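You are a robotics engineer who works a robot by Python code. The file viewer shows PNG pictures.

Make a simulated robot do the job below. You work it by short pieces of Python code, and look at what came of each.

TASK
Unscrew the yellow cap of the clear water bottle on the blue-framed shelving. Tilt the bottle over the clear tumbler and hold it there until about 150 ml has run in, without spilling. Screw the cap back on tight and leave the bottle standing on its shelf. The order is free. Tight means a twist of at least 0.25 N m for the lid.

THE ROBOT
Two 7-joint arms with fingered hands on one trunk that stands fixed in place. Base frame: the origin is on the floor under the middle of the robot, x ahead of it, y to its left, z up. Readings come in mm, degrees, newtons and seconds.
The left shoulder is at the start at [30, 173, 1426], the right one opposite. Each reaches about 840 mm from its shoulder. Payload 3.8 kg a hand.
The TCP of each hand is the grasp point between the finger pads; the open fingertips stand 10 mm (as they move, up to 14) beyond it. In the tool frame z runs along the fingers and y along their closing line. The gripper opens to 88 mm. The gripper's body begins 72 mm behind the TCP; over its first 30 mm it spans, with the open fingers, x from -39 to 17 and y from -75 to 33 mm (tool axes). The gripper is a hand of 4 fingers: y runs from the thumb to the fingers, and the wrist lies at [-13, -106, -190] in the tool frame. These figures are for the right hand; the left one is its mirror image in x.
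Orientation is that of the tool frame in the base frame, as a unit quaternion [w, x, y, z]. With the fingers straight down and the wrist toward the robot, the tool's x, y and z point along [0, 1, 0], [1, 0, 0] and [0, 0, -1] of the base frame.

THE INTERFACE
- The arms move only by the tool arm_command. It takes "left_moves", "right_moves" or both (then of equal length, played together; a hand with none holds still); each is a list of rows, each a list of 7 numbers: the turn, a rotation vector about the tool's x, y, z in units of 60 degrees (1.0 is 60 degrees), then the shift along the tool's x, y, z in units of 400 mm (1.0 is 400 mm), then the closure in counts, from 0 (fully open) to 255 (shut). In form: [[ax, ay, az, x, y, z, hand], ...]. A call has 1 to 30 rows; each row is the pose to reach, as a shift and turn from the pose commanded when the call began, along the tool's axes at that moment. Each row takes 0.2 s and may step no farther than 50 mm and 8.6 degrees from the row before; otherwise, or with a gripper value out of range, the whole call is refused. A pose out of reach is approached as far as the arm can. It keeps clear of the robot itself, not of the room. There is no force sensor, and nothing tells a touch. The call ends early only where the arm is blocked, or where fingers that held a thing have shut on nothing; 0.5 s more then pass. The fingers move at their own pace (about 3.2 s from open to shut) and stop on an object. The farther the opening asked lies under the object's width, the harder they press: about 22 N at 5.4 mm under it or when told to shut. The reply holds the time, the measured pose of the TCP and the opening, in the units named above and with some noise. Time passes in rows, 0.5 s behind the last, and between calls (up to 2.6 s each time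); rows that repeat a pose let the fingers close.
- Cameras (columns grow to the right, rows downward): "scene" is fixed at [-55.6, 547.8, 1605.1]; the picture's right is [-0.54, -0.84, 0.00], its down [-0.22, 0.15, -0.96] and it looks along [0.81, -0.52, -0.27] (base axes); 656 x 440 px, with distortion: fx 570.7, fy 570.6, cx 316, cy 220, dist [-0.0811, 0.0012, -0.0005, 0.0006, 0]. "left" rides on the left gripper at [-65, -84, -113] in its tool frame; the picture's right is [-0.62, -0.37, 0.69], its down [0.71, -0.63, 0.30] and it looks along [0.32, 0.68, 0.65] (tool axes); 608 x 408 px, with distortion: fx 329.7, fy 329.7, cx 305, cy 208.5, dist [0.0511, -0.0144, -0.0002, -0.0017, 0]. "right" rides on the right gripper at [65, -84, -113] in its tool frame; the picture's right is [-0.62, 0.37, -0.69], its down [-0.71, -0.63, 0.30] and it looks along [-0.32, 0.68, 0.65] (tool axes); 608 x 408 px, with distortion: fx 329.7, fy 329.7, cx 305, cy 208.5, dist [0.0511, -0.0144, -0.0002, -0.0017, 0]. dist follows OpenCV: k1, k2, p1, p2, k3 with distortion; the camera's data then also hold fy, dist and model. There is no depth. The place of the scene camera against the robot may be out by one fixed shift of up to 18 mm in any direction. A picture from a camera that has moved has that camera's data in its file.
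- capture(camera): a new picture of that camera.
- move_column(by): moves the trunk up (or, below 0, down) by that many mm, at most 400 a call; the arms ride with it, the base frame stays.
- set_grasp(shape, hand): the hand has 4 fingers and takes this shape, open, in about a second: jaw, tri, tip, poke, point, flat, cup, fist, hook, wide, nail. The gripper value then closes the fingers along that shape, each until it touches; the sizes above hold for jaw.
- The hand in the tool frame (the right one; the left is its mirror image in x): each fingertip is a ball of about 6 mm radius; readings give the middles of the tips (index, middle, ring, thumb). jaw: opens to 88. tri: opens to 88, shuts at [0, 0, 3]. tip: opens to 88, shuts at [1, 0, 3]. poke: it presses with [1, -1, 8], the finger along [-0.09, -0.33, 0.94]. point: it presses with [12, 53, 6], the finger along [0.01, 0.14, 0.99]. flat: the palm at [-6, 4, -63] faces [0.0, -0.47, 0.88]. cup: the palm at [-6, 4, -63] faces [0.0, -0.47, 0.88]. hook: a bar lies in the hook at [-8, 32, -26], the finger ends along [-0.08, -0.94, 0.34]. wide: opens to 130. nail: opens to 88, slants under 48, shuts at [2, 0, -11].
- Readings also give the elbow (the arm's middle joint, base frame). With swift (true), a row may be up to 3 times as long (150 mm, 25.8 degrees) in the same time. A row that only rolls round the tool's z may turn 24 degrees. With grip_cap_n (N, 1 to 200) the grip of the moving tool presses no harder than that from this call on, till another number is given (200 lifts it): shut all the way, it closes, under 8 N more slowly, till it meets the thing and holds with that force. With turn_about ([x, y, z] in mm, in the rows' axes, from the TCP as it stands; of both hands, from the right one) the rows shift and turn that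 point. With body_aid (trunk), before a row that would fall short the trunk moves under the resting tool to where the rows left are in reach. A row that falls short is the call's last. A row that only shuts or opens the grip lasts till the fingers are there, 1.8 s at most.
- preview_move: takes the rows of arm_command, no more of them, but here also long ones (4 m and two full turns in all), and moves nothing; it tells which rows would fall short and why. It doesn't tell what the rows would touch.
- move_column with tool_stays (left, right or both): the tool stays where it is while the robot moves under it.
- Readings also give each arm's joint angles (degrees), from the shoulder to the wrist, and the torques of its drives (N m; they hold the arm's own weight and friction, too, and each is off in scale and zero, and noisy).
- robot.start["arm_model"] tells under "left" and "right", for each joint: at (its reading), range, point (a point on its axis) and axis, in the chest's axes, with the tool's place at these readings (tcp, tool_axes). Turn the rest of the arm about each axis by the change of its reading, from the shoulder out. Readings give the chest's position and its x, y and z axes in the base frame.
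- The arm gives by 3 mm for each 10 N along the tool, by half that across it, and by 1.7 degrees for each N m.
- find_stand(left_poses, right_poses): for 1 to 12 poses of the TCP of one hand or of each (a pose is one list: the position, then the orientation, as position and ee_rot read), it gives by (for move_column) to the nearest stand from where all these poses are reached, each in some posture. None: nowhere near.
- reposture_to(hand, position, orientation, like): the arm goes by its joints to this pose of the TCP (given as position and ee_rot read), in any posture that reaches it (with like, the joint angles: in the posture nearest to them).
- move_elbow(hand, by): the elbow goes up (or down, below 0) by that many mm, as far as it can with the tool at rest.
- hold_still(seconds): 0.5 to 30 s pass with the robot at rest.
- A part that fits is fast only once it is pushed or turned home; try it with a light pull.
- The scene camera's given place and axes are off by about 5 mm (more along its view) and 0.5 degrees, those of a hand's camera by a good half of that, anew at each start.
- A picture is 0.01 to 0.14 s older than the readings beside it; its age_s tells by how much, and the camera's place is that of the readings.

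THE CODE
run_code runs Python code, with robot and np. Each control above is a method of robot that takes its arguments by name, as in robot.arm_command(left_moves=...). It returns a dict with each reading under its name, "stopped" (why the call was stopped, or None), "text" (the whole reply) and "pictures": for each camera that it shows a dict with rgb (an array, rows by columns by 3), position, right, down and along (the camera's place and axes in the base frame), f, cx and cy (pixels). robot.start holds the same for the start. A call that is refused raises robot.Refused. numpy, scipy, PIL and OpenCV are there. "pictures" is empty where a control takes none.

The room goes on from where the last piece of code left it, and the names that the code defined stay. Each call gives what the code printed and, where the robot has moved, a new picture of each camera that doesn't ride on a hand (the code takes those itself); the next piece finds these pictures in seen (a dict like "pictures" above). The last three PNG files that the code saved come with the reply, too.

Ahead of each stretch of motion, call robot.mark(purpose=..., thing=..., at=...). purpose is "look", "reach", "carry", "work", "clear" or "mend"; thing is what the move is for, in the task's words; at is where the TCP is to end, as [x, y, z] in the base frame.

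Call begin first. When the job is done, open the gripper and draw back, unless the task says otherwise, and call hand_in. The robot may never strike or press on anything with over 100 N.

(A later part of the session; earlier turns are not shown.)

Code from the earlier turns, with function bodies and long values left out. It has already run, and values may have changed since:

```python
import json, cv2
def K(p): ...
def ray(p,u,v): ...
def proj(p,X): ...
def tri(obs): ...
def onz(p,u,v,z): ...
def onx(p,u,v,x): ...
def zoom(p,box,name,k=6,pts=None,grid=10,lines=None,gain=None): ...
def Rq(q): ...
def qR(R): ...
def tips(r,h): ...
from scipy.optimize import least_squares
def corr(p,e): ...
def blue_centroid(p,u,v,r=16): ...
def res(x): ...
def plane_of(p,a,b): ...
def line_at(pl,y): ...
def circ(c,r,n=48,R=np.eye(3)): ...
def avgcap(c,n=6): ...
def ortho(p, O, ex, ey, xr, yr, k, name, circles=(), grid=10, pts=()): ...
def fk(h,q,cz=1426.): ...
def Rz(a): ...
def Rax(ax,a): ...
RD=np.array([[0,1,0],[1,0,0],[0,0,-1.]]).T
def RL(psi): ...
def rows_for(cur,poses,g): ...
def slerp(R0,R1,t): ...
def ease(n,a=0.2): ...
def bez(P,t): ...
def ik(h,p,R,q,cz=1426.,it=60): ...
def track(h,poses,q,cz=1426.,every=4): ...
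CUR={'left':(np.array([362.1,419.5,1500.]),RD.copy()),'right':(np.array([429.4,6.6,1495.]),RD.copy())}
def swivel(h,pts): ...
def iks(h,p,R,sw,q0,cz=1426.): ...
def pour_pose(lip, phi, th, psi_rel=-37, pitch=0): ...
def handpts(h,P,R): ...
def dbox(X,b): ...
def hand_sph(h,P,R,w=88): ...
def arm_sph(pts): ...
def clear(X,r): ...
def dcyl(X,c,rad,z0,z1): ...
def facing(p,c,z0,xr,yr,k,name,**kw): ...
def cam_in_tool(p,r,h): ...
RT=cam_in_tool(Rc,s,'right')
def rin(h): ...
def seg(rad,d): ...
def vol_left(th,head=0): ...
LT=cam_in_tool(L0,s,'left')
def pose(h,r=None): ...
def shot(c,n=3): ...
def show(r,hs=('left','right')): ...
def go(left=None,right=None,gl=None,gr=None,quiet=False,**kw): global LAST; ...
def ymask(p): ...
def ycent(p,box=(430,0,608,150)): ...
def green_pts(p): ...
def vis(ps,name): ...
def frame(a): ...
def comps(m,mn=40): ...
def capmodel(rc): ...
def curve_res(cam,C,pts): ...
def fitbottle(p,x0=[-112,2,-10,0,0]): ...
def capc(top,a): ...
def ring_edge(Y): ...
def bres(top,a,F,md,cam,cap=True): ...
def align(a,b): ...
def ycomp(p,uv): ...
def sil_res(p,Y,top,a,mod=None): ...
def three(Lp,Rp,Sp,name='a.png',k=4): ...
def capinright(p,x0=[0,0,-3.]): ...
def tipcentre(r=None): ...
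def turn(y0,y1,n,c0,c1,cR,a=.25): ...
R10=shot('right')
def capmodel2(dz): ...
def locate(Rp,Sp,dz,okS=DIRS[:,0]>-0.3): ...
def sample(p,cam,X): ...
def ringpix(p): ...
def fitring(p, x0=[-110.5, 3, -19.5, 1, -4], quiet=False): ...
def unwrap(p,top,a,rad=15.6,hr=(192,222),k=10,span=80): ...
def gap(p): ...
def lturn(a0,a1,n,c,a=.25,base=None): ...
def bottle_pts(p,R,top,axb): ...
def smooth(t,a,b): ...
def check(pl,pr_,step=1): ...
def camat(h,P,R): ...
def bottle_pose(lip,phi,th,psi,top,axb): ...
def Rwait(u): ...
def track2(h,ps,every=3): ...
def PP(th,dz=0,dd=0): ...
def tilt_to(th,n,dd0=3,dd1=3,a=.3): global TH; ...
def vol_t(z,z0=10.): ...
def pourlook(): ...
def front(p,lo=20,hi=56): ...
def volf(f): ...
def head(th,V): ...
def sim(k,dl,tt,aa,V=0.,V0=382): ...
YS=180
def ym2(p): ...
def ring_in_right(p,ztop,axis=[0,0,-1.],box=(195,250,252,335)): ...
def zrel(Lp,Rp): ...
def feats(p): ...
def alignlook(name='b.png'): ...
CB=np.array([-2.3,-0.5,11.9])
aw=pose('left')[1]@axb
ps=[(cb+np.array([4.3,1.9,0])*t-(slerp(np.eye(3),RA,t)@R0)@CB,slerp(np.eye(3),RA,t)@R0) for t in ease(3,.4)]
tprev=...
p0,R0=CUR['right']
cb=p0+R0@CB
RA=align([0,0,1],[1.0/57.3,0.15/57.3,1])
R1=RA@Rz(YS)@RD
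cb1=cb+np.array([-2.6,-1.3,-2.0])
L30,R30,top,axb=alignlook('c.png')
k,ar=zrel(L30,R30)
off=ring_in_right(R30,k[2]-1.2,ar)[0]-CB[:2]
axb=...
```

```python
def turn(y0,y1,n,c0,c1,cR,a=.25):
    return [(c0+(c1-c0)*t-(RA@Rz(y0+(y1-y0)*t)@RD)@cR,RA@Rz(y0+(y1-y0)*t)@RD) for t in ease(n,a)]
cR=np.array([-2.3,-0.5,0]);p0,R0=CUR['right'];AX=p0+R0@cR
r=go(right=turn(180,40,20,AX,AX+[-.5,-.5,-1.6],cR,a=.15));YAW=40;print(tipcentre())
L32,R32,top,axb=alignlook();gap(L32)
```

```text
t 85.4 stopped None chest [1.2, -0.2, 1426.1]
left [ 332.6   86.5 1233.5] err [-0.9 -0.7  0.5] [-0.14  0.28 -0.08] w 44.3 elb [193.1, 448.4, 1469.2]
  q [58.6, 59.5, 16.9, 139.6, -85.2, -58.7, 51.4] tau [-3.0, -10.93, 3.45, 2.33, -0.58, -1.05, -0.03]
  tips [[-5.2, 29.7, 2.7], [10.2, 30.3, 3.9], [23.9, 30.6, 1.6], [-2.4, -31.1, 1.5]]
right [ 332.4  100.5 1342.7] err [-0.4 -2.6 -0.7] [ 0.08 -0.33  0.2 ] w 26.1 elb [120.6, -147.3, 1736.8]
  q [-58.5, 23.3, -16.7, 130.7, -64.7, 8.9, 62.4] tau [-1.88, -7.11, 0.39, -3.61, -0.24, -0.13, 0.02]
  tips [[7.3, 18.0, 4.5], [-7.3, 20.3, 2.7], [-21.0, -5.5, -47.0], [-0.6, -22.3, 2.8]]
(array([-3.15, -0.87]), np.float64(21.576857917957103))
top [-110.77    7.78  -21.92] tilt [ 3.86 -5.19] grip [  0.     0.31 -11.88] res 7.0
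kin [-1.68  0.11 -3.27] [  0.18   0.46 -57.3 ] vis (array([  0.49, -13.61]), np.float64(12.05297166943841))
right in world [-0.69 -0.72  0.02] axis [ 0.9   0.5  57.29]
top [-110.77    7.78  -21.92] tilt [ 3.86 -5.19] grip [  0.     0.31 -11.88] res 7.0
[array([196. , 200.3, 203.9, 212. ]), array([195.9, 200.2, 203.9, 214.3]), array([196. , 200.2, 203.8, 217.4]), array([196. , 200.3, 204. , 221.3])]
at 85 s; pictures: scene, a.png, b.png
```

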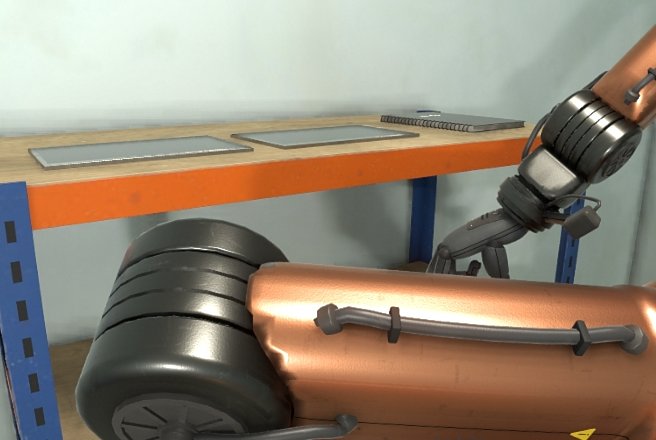

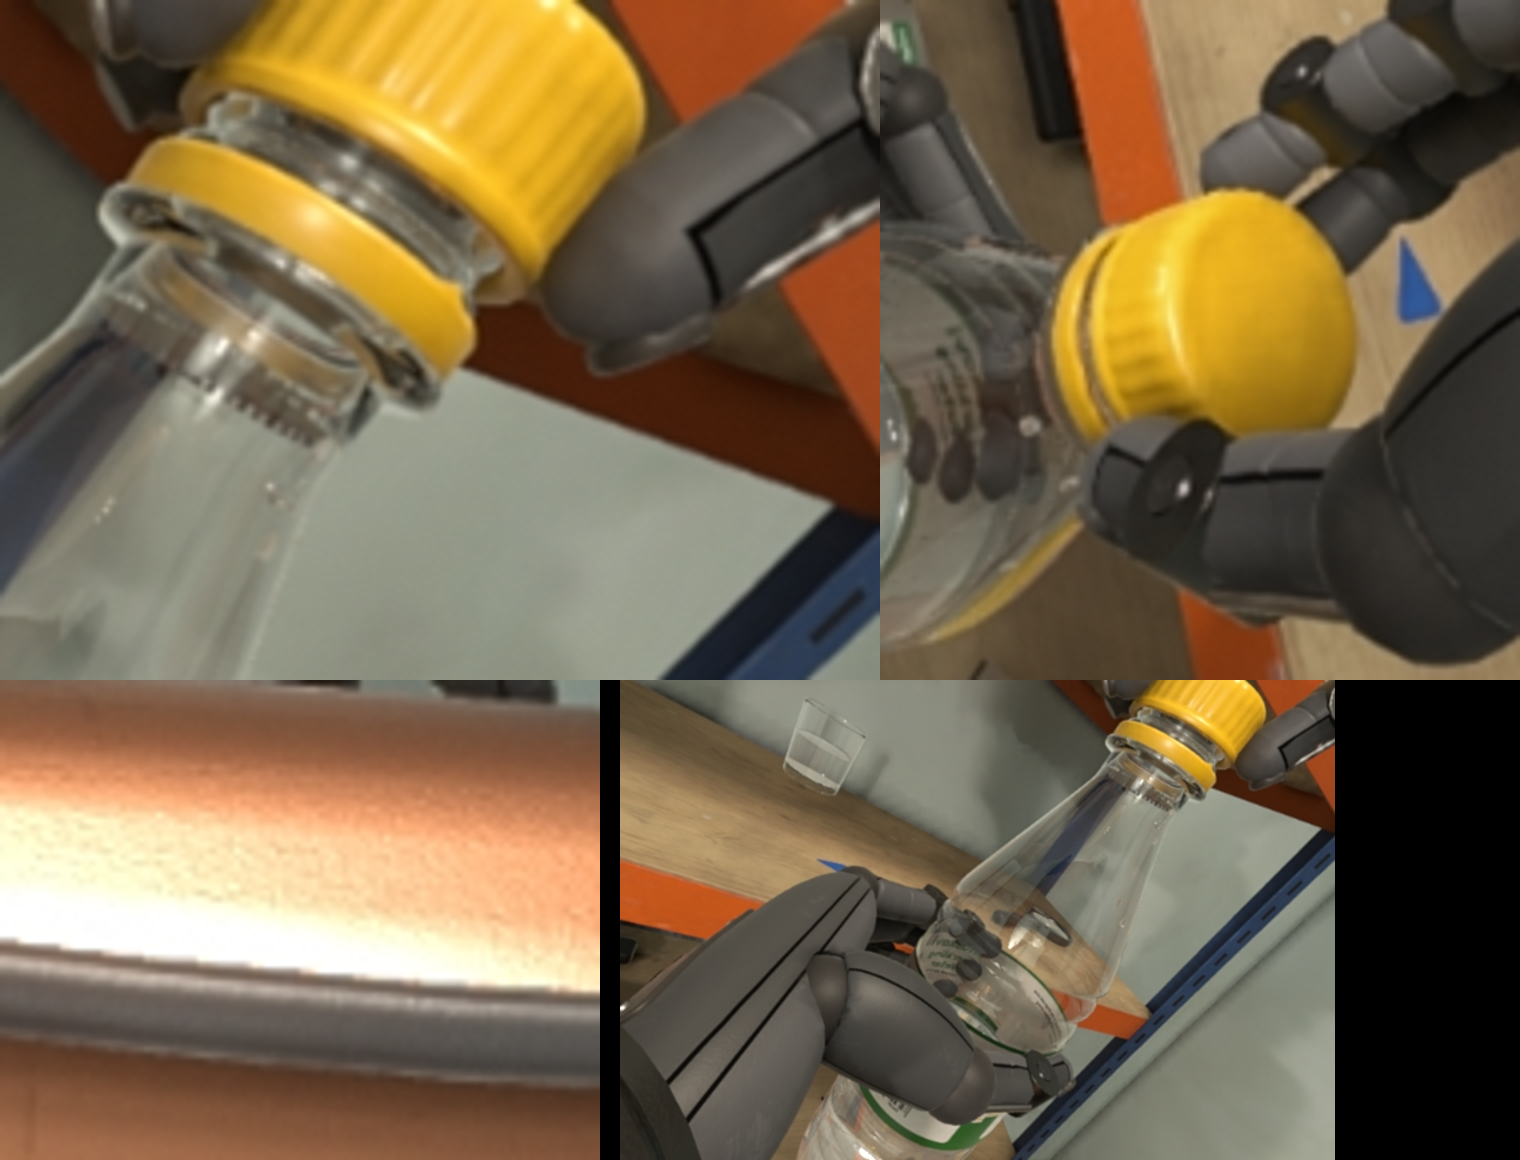

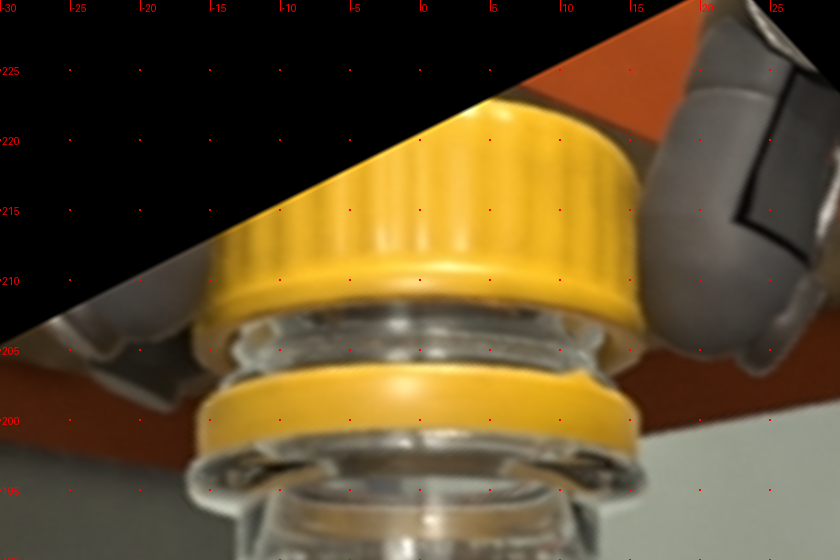

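```python
AX1=AX+[-.5,-.5,-1.6];AX2=AX1+[0,0,-.6]
r=go(right=turn(40,-80,18,AX1,AX2,cR,a=.17));YAW=-80;print(tipcentre())
L33,R33,top,axb=alignlook();gap(L33)
```

```text
t 89.2 stopped None chest [1.1, 0.3, 1425.9]
left [ 332.4   86.8 1233.4] err [-1.1 -0.4  0.4] [-0.13  0.05 -0.09] w 44.3 elb [193.1, 448.4, 1469.2]
  q [58.7, 59.5, 16.9, 139.6, -85.2, -58.7, 51.3] tau [-3.14, -10.42, 3.74, 2.08, -0.61, -1.29, 0.02]
  tips [[-5.2, 29.7, 2.7], [9.7, 29.8, 2.4], [22.5, 31.1, -0.3], [-2.4, -31.1, 1.5]]
right [ 334.5   99.4 1342.5] err [-1.8 -1.5 -0.3] [-0.17  0.01 -0.01] w 25.6 elb [115.7, 21.8, 1672.5]
  q [-76.1, 53.8, -31.6, 93.0, -15.1, 79.6, 133.4] tau [-1.49, -10.87, -1.19, -3.48, -0.38, 0.31, 0.05]
  tips [[7.3, 18.0, 4.5], [-7.3, 20.3, 2.7], [-21.0, -5.5, -47.0], [-0.6, -22.3, 2.8]]
(array([-3.15, -0.87]), np.float64(21.576857917957103))
top [-111.21    7.63  -21.82] tilt [ 3.79 -5.13] grip [  0.     0.27 -11.86] res 6.5
kin [-1.74 -0.31 -3.76] [ -0.38  -0.17 -57.3 ] vis (array([-2.22, -1.6 ]), np.float64(13.189206607077143))
right in world [-0.69 -0.72  0.01] axis [ 0.61  0.42 57.3 ]
top [-111.21    7.63  -21.82] tilt [ 3.79 -5.13] grip [  0.     0.27 -11.86] res 6.5
[array([196. , 200. , 202.6, 205.9, 211.3, 211.5]), array([195.9, 200.1, 202.7, 214. ]), array([196. , 200.1, 202.7, 215.5]), array([196. , 200.1, 202.7, 215.5])]
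at 89 s; pictures: scene, a.png, b.png
```

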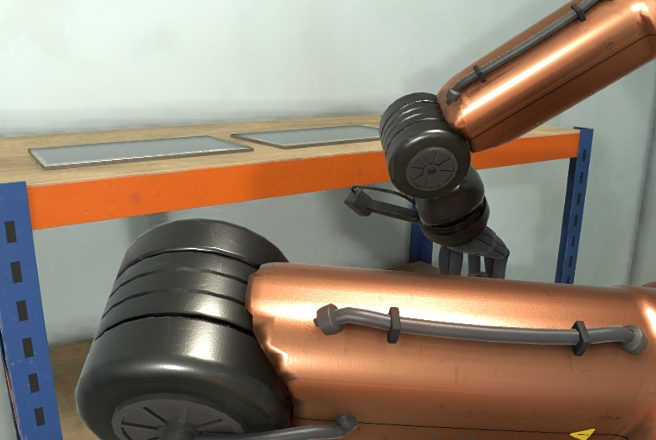

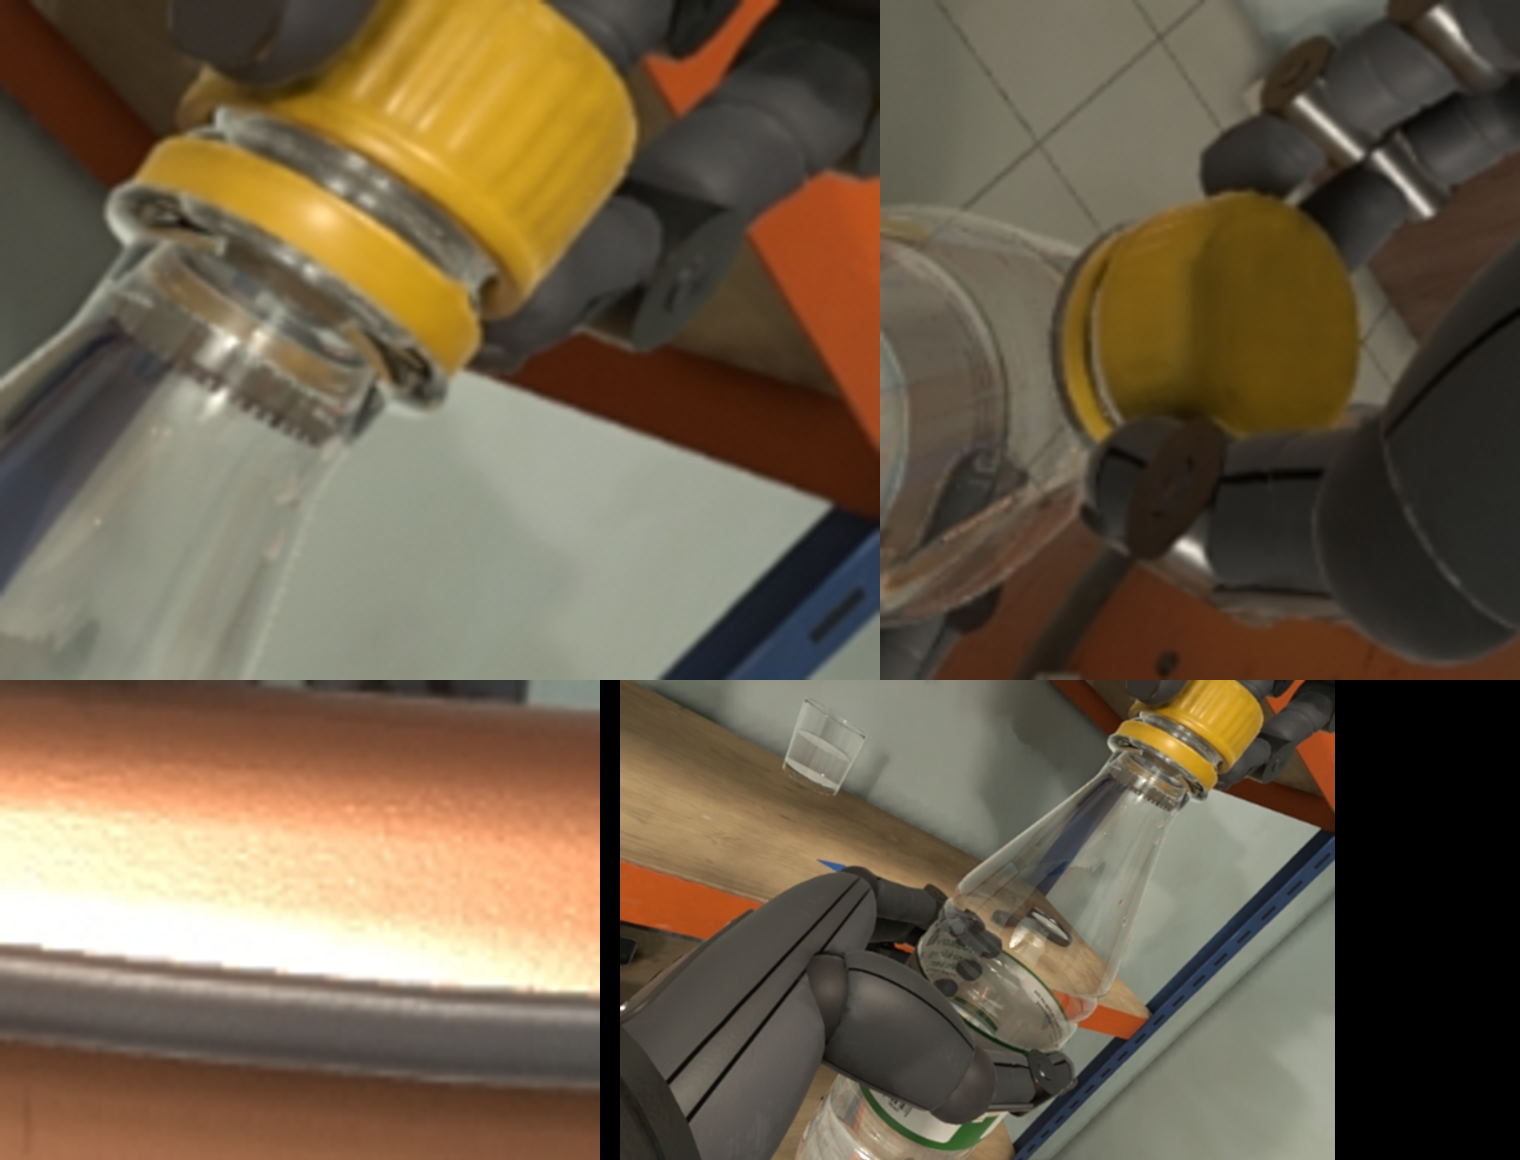

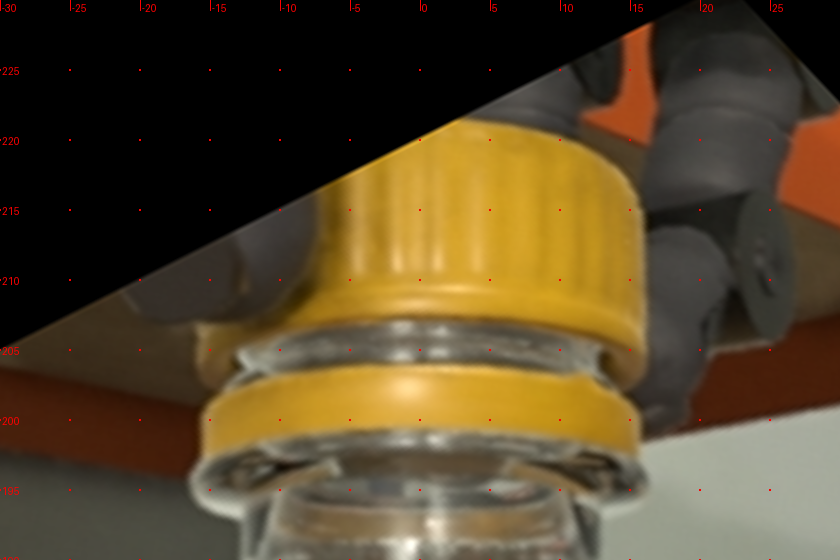

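```python
p0,R0=CUR['right'];tgt=AX2+[0,0,0.3]
r=go(right=[CUR['right']]+turn(-80,115,28,p0,tgt,np.zeros(3),a=.15),gr=115);YAW=115
L34=shot('left');R34=shot('right',4);S34=shot('scene',1);three(L34,R34,S34);gap(L34);k,ar=zrel(L34,R34);print(k,ar*57.3)
def capR(p,dz):
    m=cv2.morphologyEx(ym2(p).astype(np.uint8),cv2.MORPH_CLOSE,np.ones((7,7),np.uint8));Y=min(comps(m,100),key=lambda c:np.linalg.norm(c.mean(0)-[280,275]))
    o=least_squares(lambda x:sil_res(RT,Y,x,[0,0,-1.],capmodel2(dz)),[0,0,-3.],loss='soft_l1');return o.x,np.abs(o.fun).max()
print(capR(R34,1.1),capR(R10,.75))
```

```text
t 96.2 stopped None chest [1.0, -0.0, 1425.9]
left [ 332.4   86.7 1233.4] err [-1.1 -0.5  0.4] [-0.08  0.11 -0.03] w 44.3 elb [192.8, 452.0, 1466.8]
  q [58.7, 59.5, 16.9, 139.6, -85.1, -58.8, 51.2] tau [-3.12, -10.66, 3.76, 2.08, -0.58, -1.21, 0.07]
  tips [[-5.2, 29.7, 2.7], [9.7, 29.8, 2.4], [24.0, 31.0, 0.0], [-3.4, -31.1, 2.1]]
right [ 335.3   99.8 1343.9] err [ 1.4 -1.2  0.8] [-0.05 -0.1   0.07] w 49.8 elb [299.6, -269.1, 1580.3]
  q [15.1, 54.0, 64.1, 108.6, -34.5, 51.1, -50.1] tau [-3.68, -10.64, 4.71, -2.3, 0.25, -0.19, -0.08]
  tips [[7.3, 29.7, 3.6], [-7.0, 30.3, 3.0], [-21.3, -6.1, -45.8], [0.0, -30.2, 3.5]]
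top [-111.35    8.71  -20.47] tilt [ 4.61 -4.52] grip [  0.    -0.26 -11.68] res 5.5
[array([196.1, 200.2, 202.7, 209.9]), array([195.9, 200.1, 202.8, 209.1]), array([196. , 200.1, 202.7, 214.6, 215.3, 216.1]), array([195.9, 200.2, 202.6, 216. ])]
[ 1.92 -1.14 -2.45] [ -0.43  -0.59 -57.3 ]
(array([ 0.49, -1.15, -6.35]), np.float64(8.455880753455585)) (array([ 1.15, -6.11, -3.35]), np.float64(1.2199094934765753))
at 96 s; pictures: scene, a.png
```

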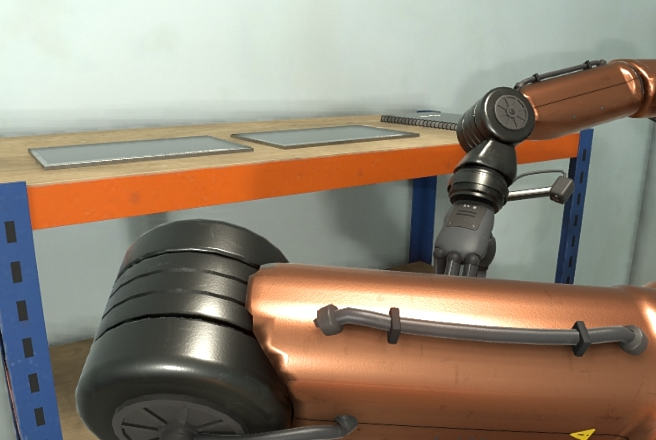

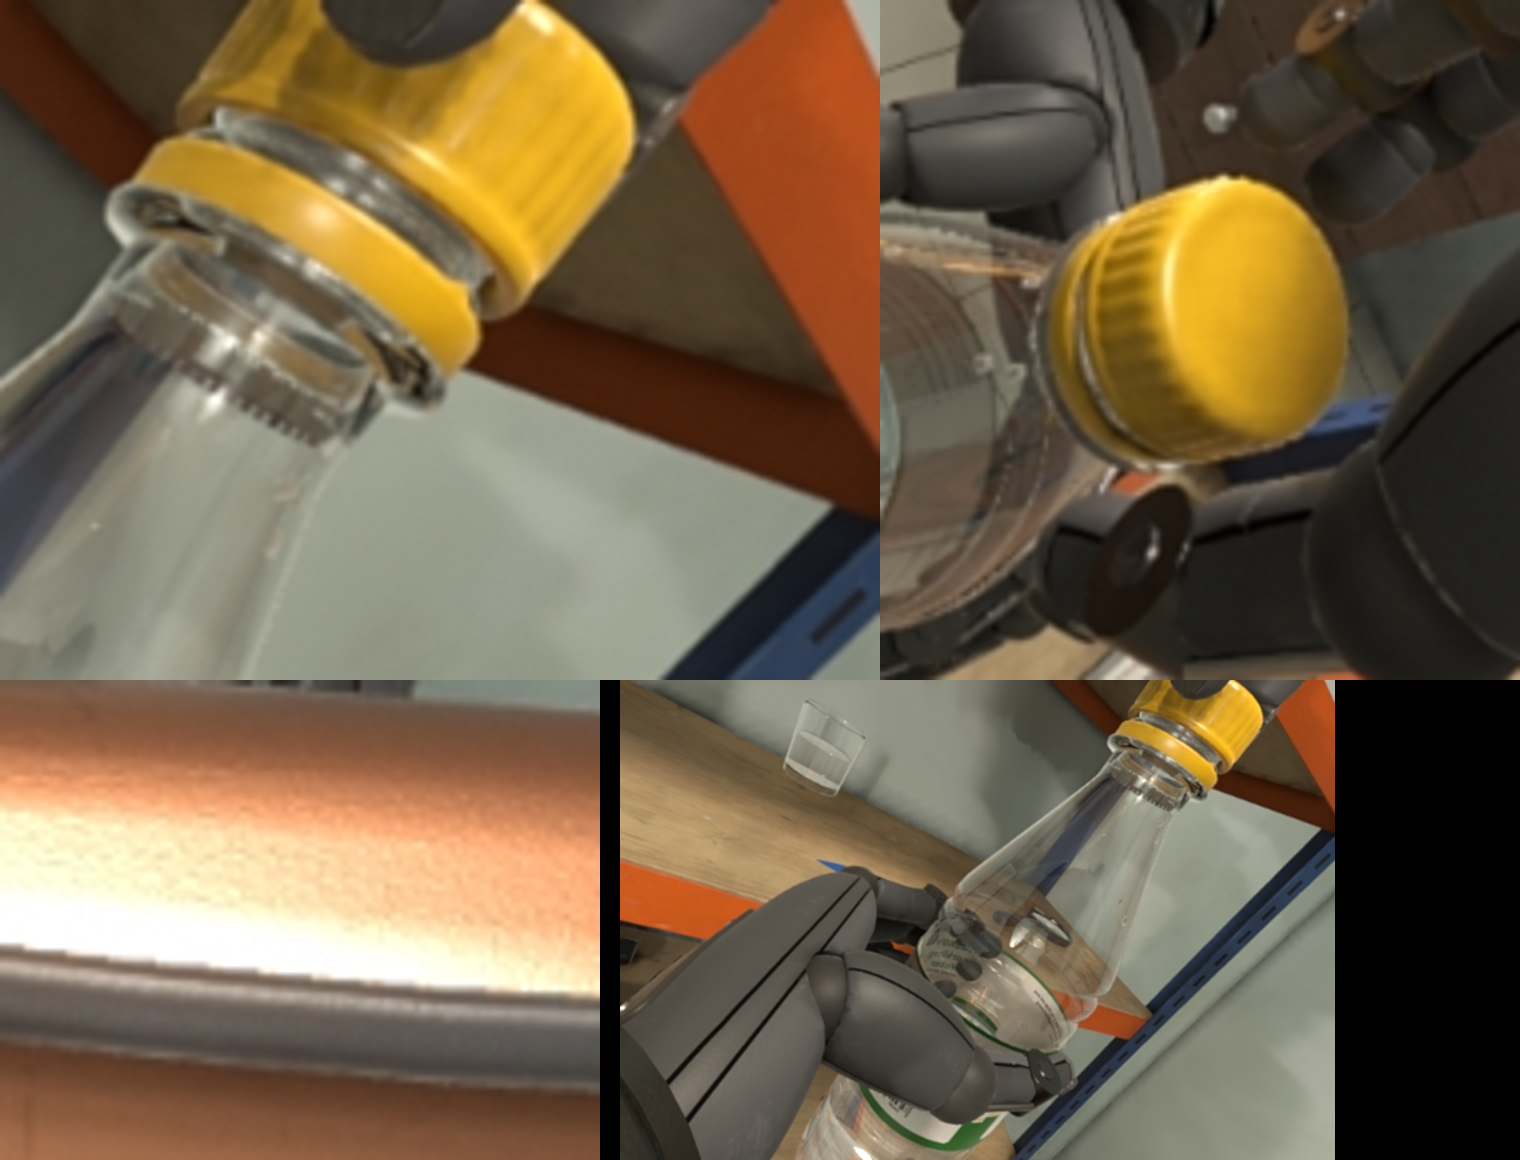

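```python
r=go(right=[CUR['right']],gr=181);print(tipcentre())
cR=np.array([0.,0.3,0]);p0,R0=CUR['right'];AX=p0+R0@cR;AX1=AX+[0,0,-0.5]
r=go(right=turn(115,0,17,AX,AX1,cR,a=.17));YAW=0;print(tipcentre())
L35,R35,top,axb=alignlook();gap(L35)
```

```text
t 97.5 stopped None chest [1.1, 0.1, 1425.9]
left [ 332.5   86.8 1233.4] err [-1.  -0.4  0.4] [-0.08  0.11 -0.03] w 44.3 elb [192.8, 452.0, 1466.8]
  q [58.7, 59.6, 16.9, 139.6, -85.1, -58.8, 51.1] tau [-3.18, -10.26, 3.62, 2.02, -0.52, -1.15, 0.08]
  tips [[-5.2, 29.7, 2.7], [9.7, 29.8, 2.4], [24.0, 31.0, 0.0], [-3.4, -31.1, 2.1]]
right [ 335.4   99.9 1343.7] err [ 1.5 -1.1  0.6] [-0.05 -0.1  -0.04] w 25.1 elb [299.6, -269.1, 1580.3]
  q [15.1, 53.9, 64.1, 108.6, -34.5, 51.0, -50.0] tau [-3.48, -10.88, 4.96, -2.24, 0.34, -0.21, -0.06]
  tips [[7.9, 18.1, 3.1], [-6.6, 19.2, 2.9], [-21.7, -6.3, -52.0], [0.6, -19.3, 1.7]]
(array([-0.74,  0.37]), np.float64(19.718648039613054))
t 101.4 stopped None chest [1.1, 0.1, 1426.0]
left [ 332.4   86.5 1233.3] err [-1.1 -0.7  0.3] [0.03 0.11 0.08] w 44.2 elb [193.0, 451.7, 1469.0]
  q [58.6, 59.5, 16.9, 139.6, -85.1, -58.7, 51.1] tau [-2.88, -10.28, 3.71, 2.26, -0.55, -1.45, 0.08]
  tips [[-5.2, 29.7, 2.7], [9.7, 29.8, 2.4], [22.7, 31.3, -0.3], [-2.5, -30.8, 2.0]]
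right [ 332.5  101.2 1342. ] err [-1.  -0.1 -0.6] [ 0.07 -0.27  0.24] w 24.5 elb [81.6, -84.0, 1733.7]
  q [-79.2, 31.9, -28.7, 126.0, -57.3, 30.6, 100.0] tau [-1.22, -6.72, -0.13, -3.05, -0.36, 0.14, -0.08]
  tips [[6.8, 17.4, 3.7], [-7.3, 20.0, 4.3], [-21.0, -5.6, -47.8], [0.2, -21.2, 2.9]]
(array([-3.82, -0.65]), np.float64(20.940310997540628))
top [-111.41    6.81  -19.52] tilt [ 3.37 -3.89] grip [  0.     0.25 -11.97] res 5.7
kin [-4.77 -0.3  -4.16] [ -1.08  -0.37 -57.29] vis (array([-2.77, -7.32]), np.float64(10.22840318578709))
right in world [-0.7  -0.72 -0.01] axis [ 0.37 -1.   57.29]
top [-111.41    6.81  -19.52] tilt [ 3.37 -3.89] grip [  0.     0.25 -11.97] res 5.7
[array([196. , 200.1, 201.8, 212.8]), array([196. , 200.2, 201.9, 215.1]), array([196.1, 200.1, 202. , 215.2]), array([196. , 200. , 202. , 205.4])]
at 101 s; pictures: scene, a.png, b.png
```

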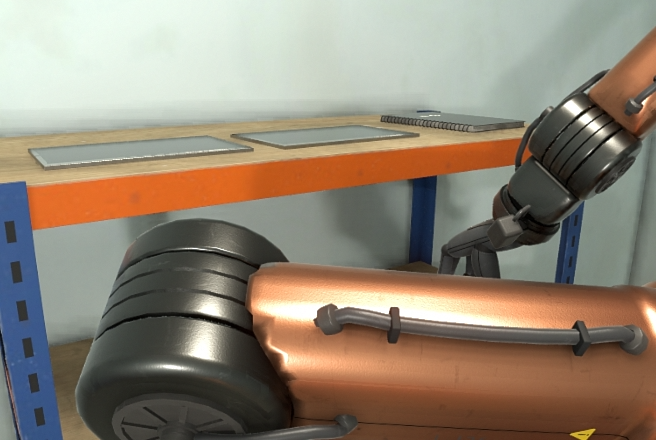

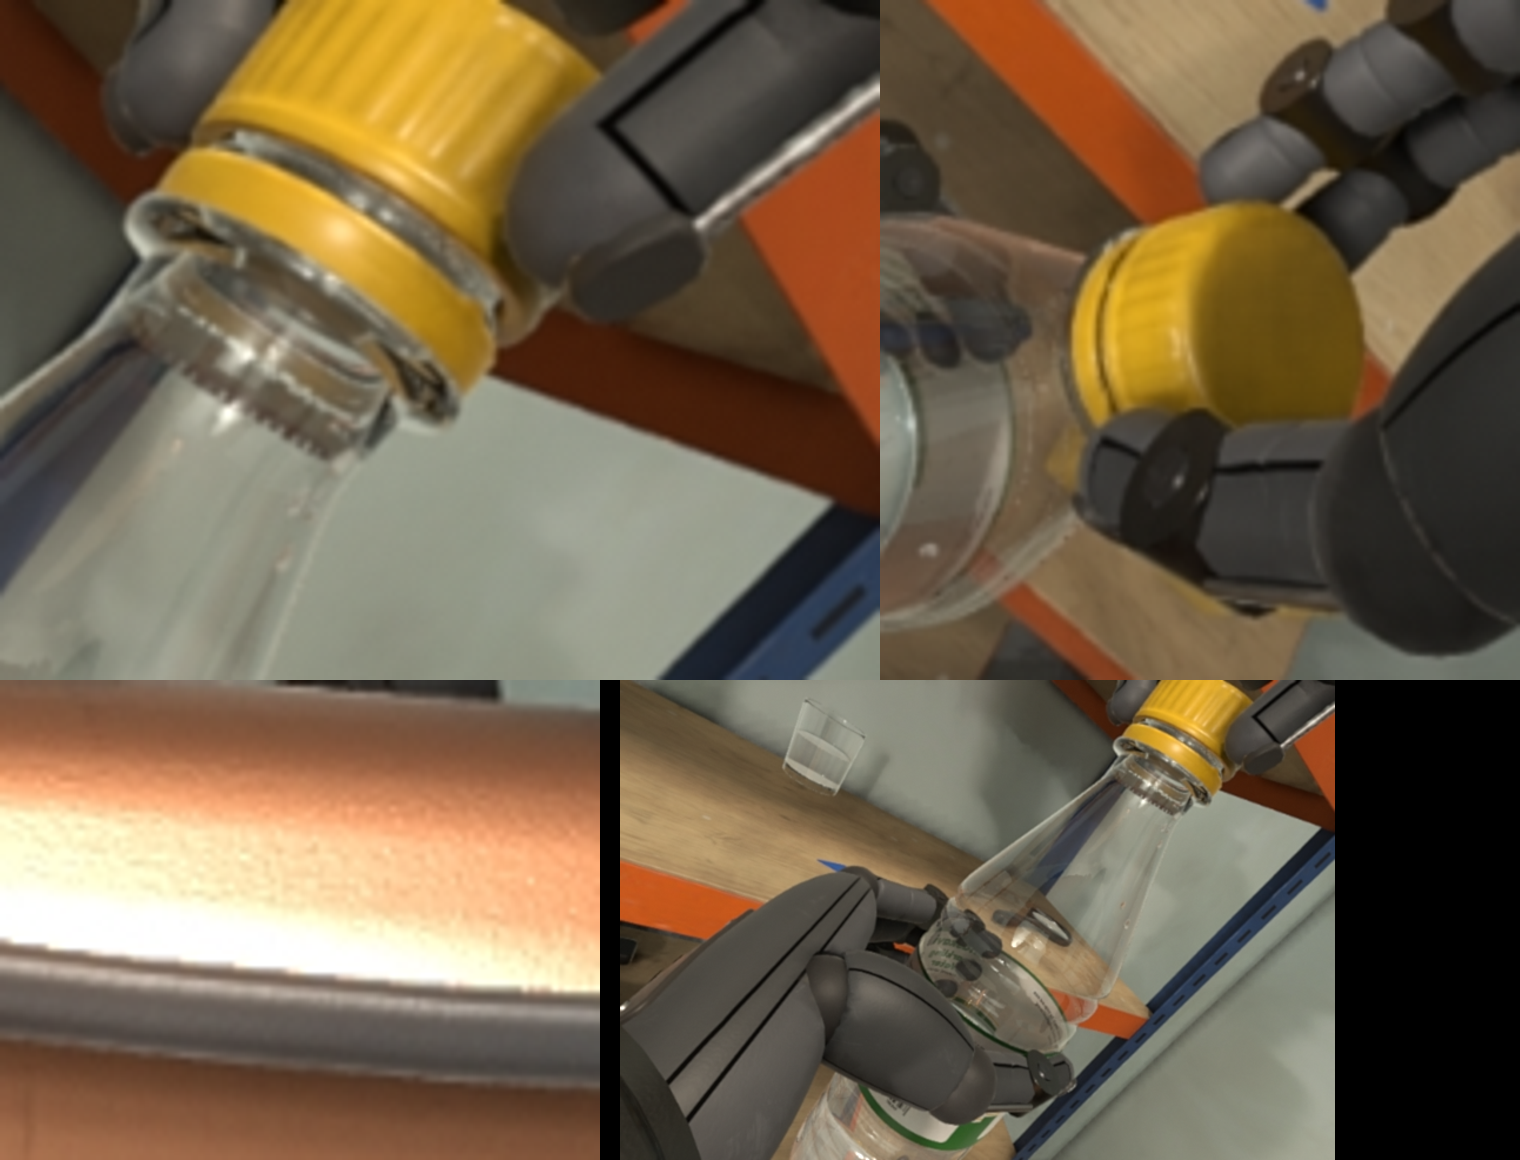

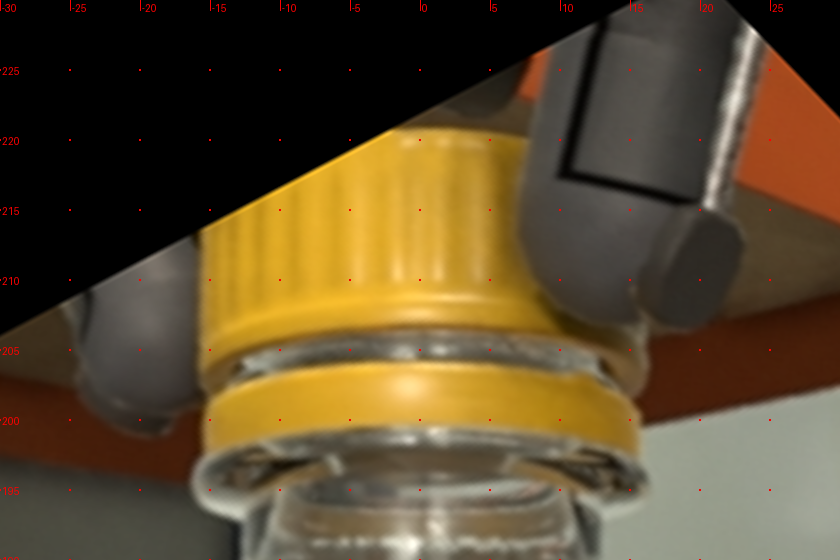

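```python
cR=np.array([-3.5,-0.5,0]);p0,R0=CUR['right']
ps=turn(0,-48,10,p0+R0@cR,AX1+[0,0,0.3],cR,a=.15)
r=go(right=ps,gr=[181]*4+[255]*6);YAW=-48;print(tipcentre())
L36,R36,top,axb=alignlook();gap(L36)
```

```text
t 103.8 stopped None chest [0.0, 0.4, 1425.2]
left [ 332.4   86.8 1233.5] err [-1.1 -0.4  0.5] [ 0.04  0.13 -0.37] w 44.2 elb [191.0, 450.1, 1470.4]
  q [58.5, 59.2, 16.9, 139.5, -85.5, -58.5, 51.7] tau [-2.81, -10.44, 3.0, 1.19, -0.22, -0.92, 0.09]
  tips [[-5.2, 29.7, 2.7], [9.3, 30.8, 2.9], [22.7, 31.3, -0.3], [-2.5, -30.8, 2.0]]
right [ 335.4  102.  1343. ] err [-1.3 -1.3  0.1] [-0.11  0.    0.31] w 20.2 elb [94.9, -16.4, 1699.8]
  q [-79.0, 45.3, -27.9, 106.6, -31.4, 61.6, 119.5] tau [-1.5, -10.33, -1.11, -3.52, -0.49, 0.37, 0.2]
  tips [[8.0, 13.9, 3.4], [-6.4, 20.0, 4.4], [-21.0, -4.7, -53.9], [-5.1, -17.7, 2.3]]
(array([-5.9 ,  1.14]), np.float64(18.86176293948663))
top [-111.76    6.49  -19.7 ] tilt [ 3.13 -3.89] grip [  0.     0.38 -12.11] res 5.6
kin [-6.02  1.52 -3.64] [ -1.51   0.38 -57.28]
right in world [-0.7  -0.71 -0.01] axis [ 0.14 -1.03 57.29]
top [-111.76    6.49  -19.7 ] tilt [ 3.13 -3.89] grip [  0.     0.38 -12.11] res 5.6
[array([196. , 200. , 201.7, 211.6]), array([196. , 200. , 201.8, 204. ]), array([196. , 200. , 201.9, 205.1]), array([196. , 200.1, 201.8, 214.8, 215.5])]
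at 104 s; pictures: scene, a.png, b.png
```

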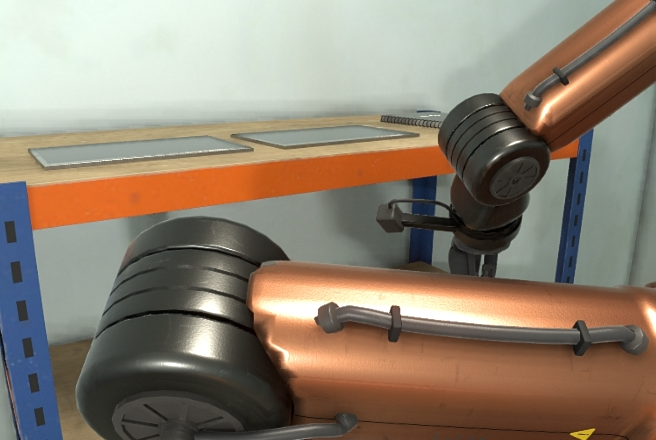

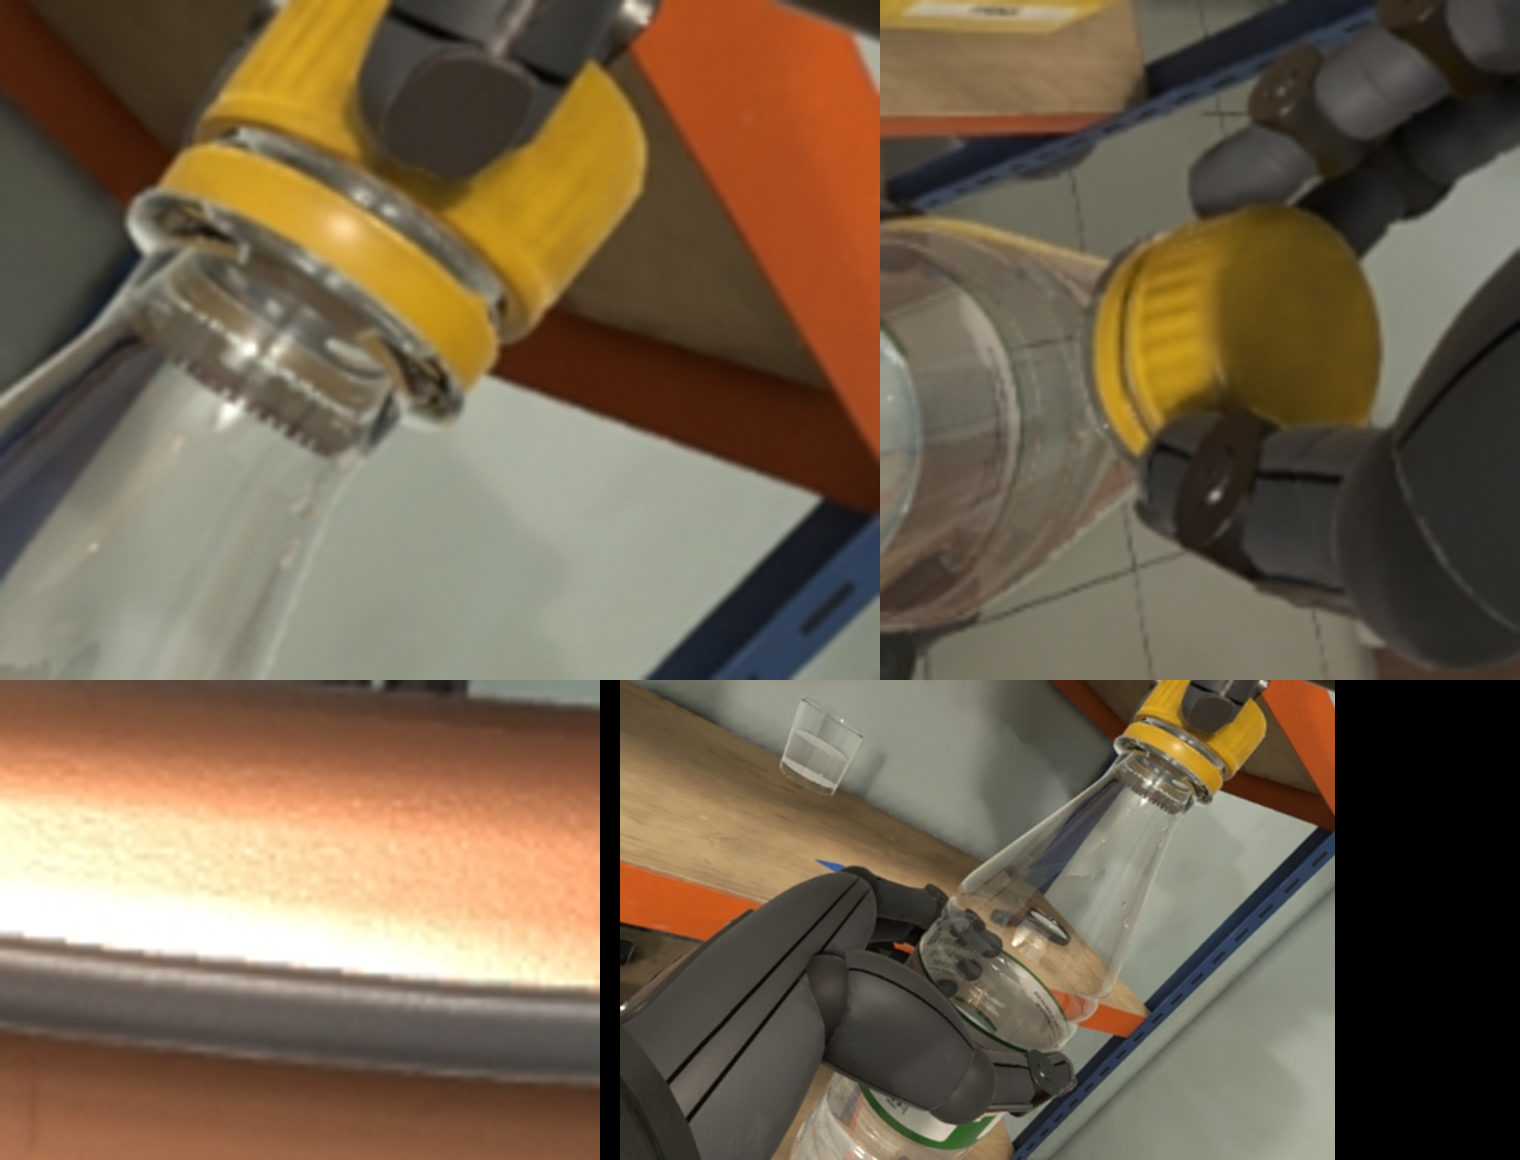

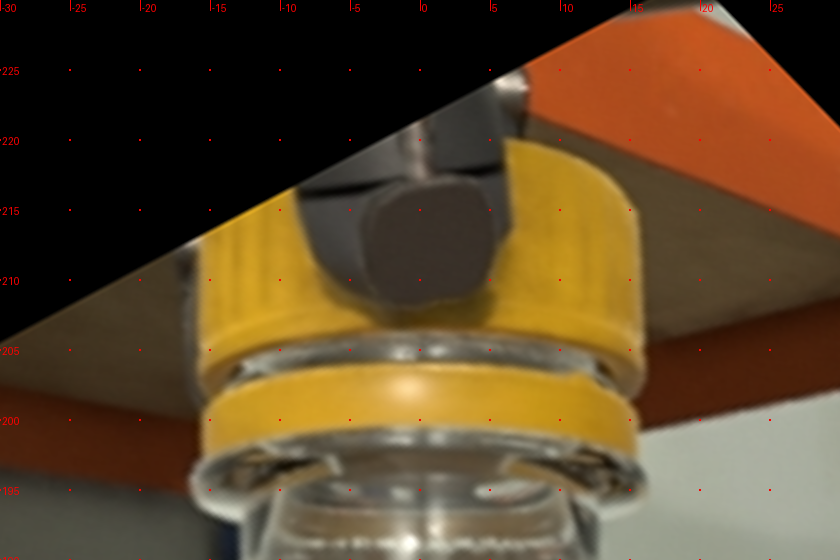

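```python
cR=np.array([-6.,1.,0]);p0,R0=CUR['right'];c0=p0+R0@cR
r=go(right=turn(-48,-72,6,c0,c0,cR,a=.3));YAW=-72;print(tipcentre())
L37,R37,top,axb=alignlook();gap(L37)
```

```text
clock: 105.9
left_position: [332.9, 90.1, 1233.9]
left_ee_rot: [0.521, 0.511, 0.524, -0.44]
left_width: 43.7
left_shape: jaw
left_fingertips: [[-4.4, 28.7, 2.9], [10.2, 30.0, 2.9], [23.4, 31.8, 0.3], [-2.5, -30.8, 2.0]]
left_joint angles: [59.1, 60.0, 16.8, 139.1, -86.3, -59.6, 51.4]
left_joint torques: [-3.37, -10.44, 3.81, 1.89, -0.21, -1.02, 0.12]
left_elbow: [190.9, 450.1, 1467.3]
right_position: [340.2, 98.8, 1343.5]
right_ee_rot: [0.004, 0.988, 0.152, -0.008]
right_width: 5.3
right_shape: tri
right_fingertips: [[5.6, 9.4, 2.9], [-8.4, 0.3, -0.7], [-20.6, -3.2, -55.1], [6.3, 3.5, -2.9]]
right_joint angles: [-76.2, 52.2, -30.3, 95.4, -19.7, 75.9, 129.9]
right_joint torques: [-2.68, -10.64, -0.1, -3.67, 0.15, 0.3, -0.09]
right_elbow: [116.3, 12.7, 1678.4]
right joints allow a turn about the tool's z of: [90.0, -330.0]
trunk travel left (down, up): [-432.0, 158.0]
chest position: [0.2, 0.4, 1425.2]
chest axes: [[1.0, 0.0, -0.0003], [0.0, 1.0, -0.0003], [0.0003, 0.0003, 1.0]]
stopped in row 6 (right hand): the held thing left the tool; the commanded pose is now the measured one
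t 105.9 stopped stopped in row 6 (right hand): the held thing left the tool; the commanded pose is now the measured one chest [0.2, 0.4, 1425.2]
left [ 332.9   90.1 1233.9] err [-0.6  2.9  0.9] [-0.73 -0.96  0.25] w 43.7 elb [190.9, 450.1, 1467.3]
  q [59.1, 60.0, 16.8, 139.1, -86.3, -59.6, 51.4] tau [-3.37, -10.44, 3.81, 1.89, -0.21, -1.02, 0.12]
  tips [[-4.4, 28.7, 2.9], [10.2, 30.0, 2.9], [23.4, 31.8, 0.3], [-2.5, -30.8, 2.0]]
right [ 340.2   98.8 1343.5] err [ 1.9 -2.5  0.7] [-0.45 -0.17 -0.5 ] w 5.3 elb [116.3, 12.7, 1678.4]
  q [-76.2, 52.2, -30.3, 95.4, -19.7, 75.9, 129.9] tau [-2.68, -10.64, -0.1, -3.67, 0.15, 0.3, -0.09]
  tips [[5.6, 9.4, 2.9], [-8.4, 0.3, -0.7], [-20.6, -3.2, -55.1], [6.3, 3.5, -2.9]]
(array([-1.84,  5.53]), np.float64(8.38762492100407))
top [-109.84   22.87  -16.69] tilt [11.89 -2.63] grip [  0.     0.08 -11.65] res 5.2
kin [ 6.84  0.61 -2.61] [  6.17   3.29 -56.87] vis (array([ -5.35, -18.42]), np.float64(23.867655313602928))
right in world [-0.66 -0.74  0.08] axis [ 7.7  -0.7  56.78]
top [-109.84   22.87  -16.69] tilt [11.89 -2.63] grip [  0.     0.08 -11.65] res 5.2
[array([196.1, 201.7, 203.6, 212.3]), array([195.4, 200.9, 203.1, 214.2]), array([195.6, 200.5, 203.1, 217.4]), array([196.2, 201.6, 203.7, 221.2])]
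at 106 s; pictures: scene, a.png, b.png
```

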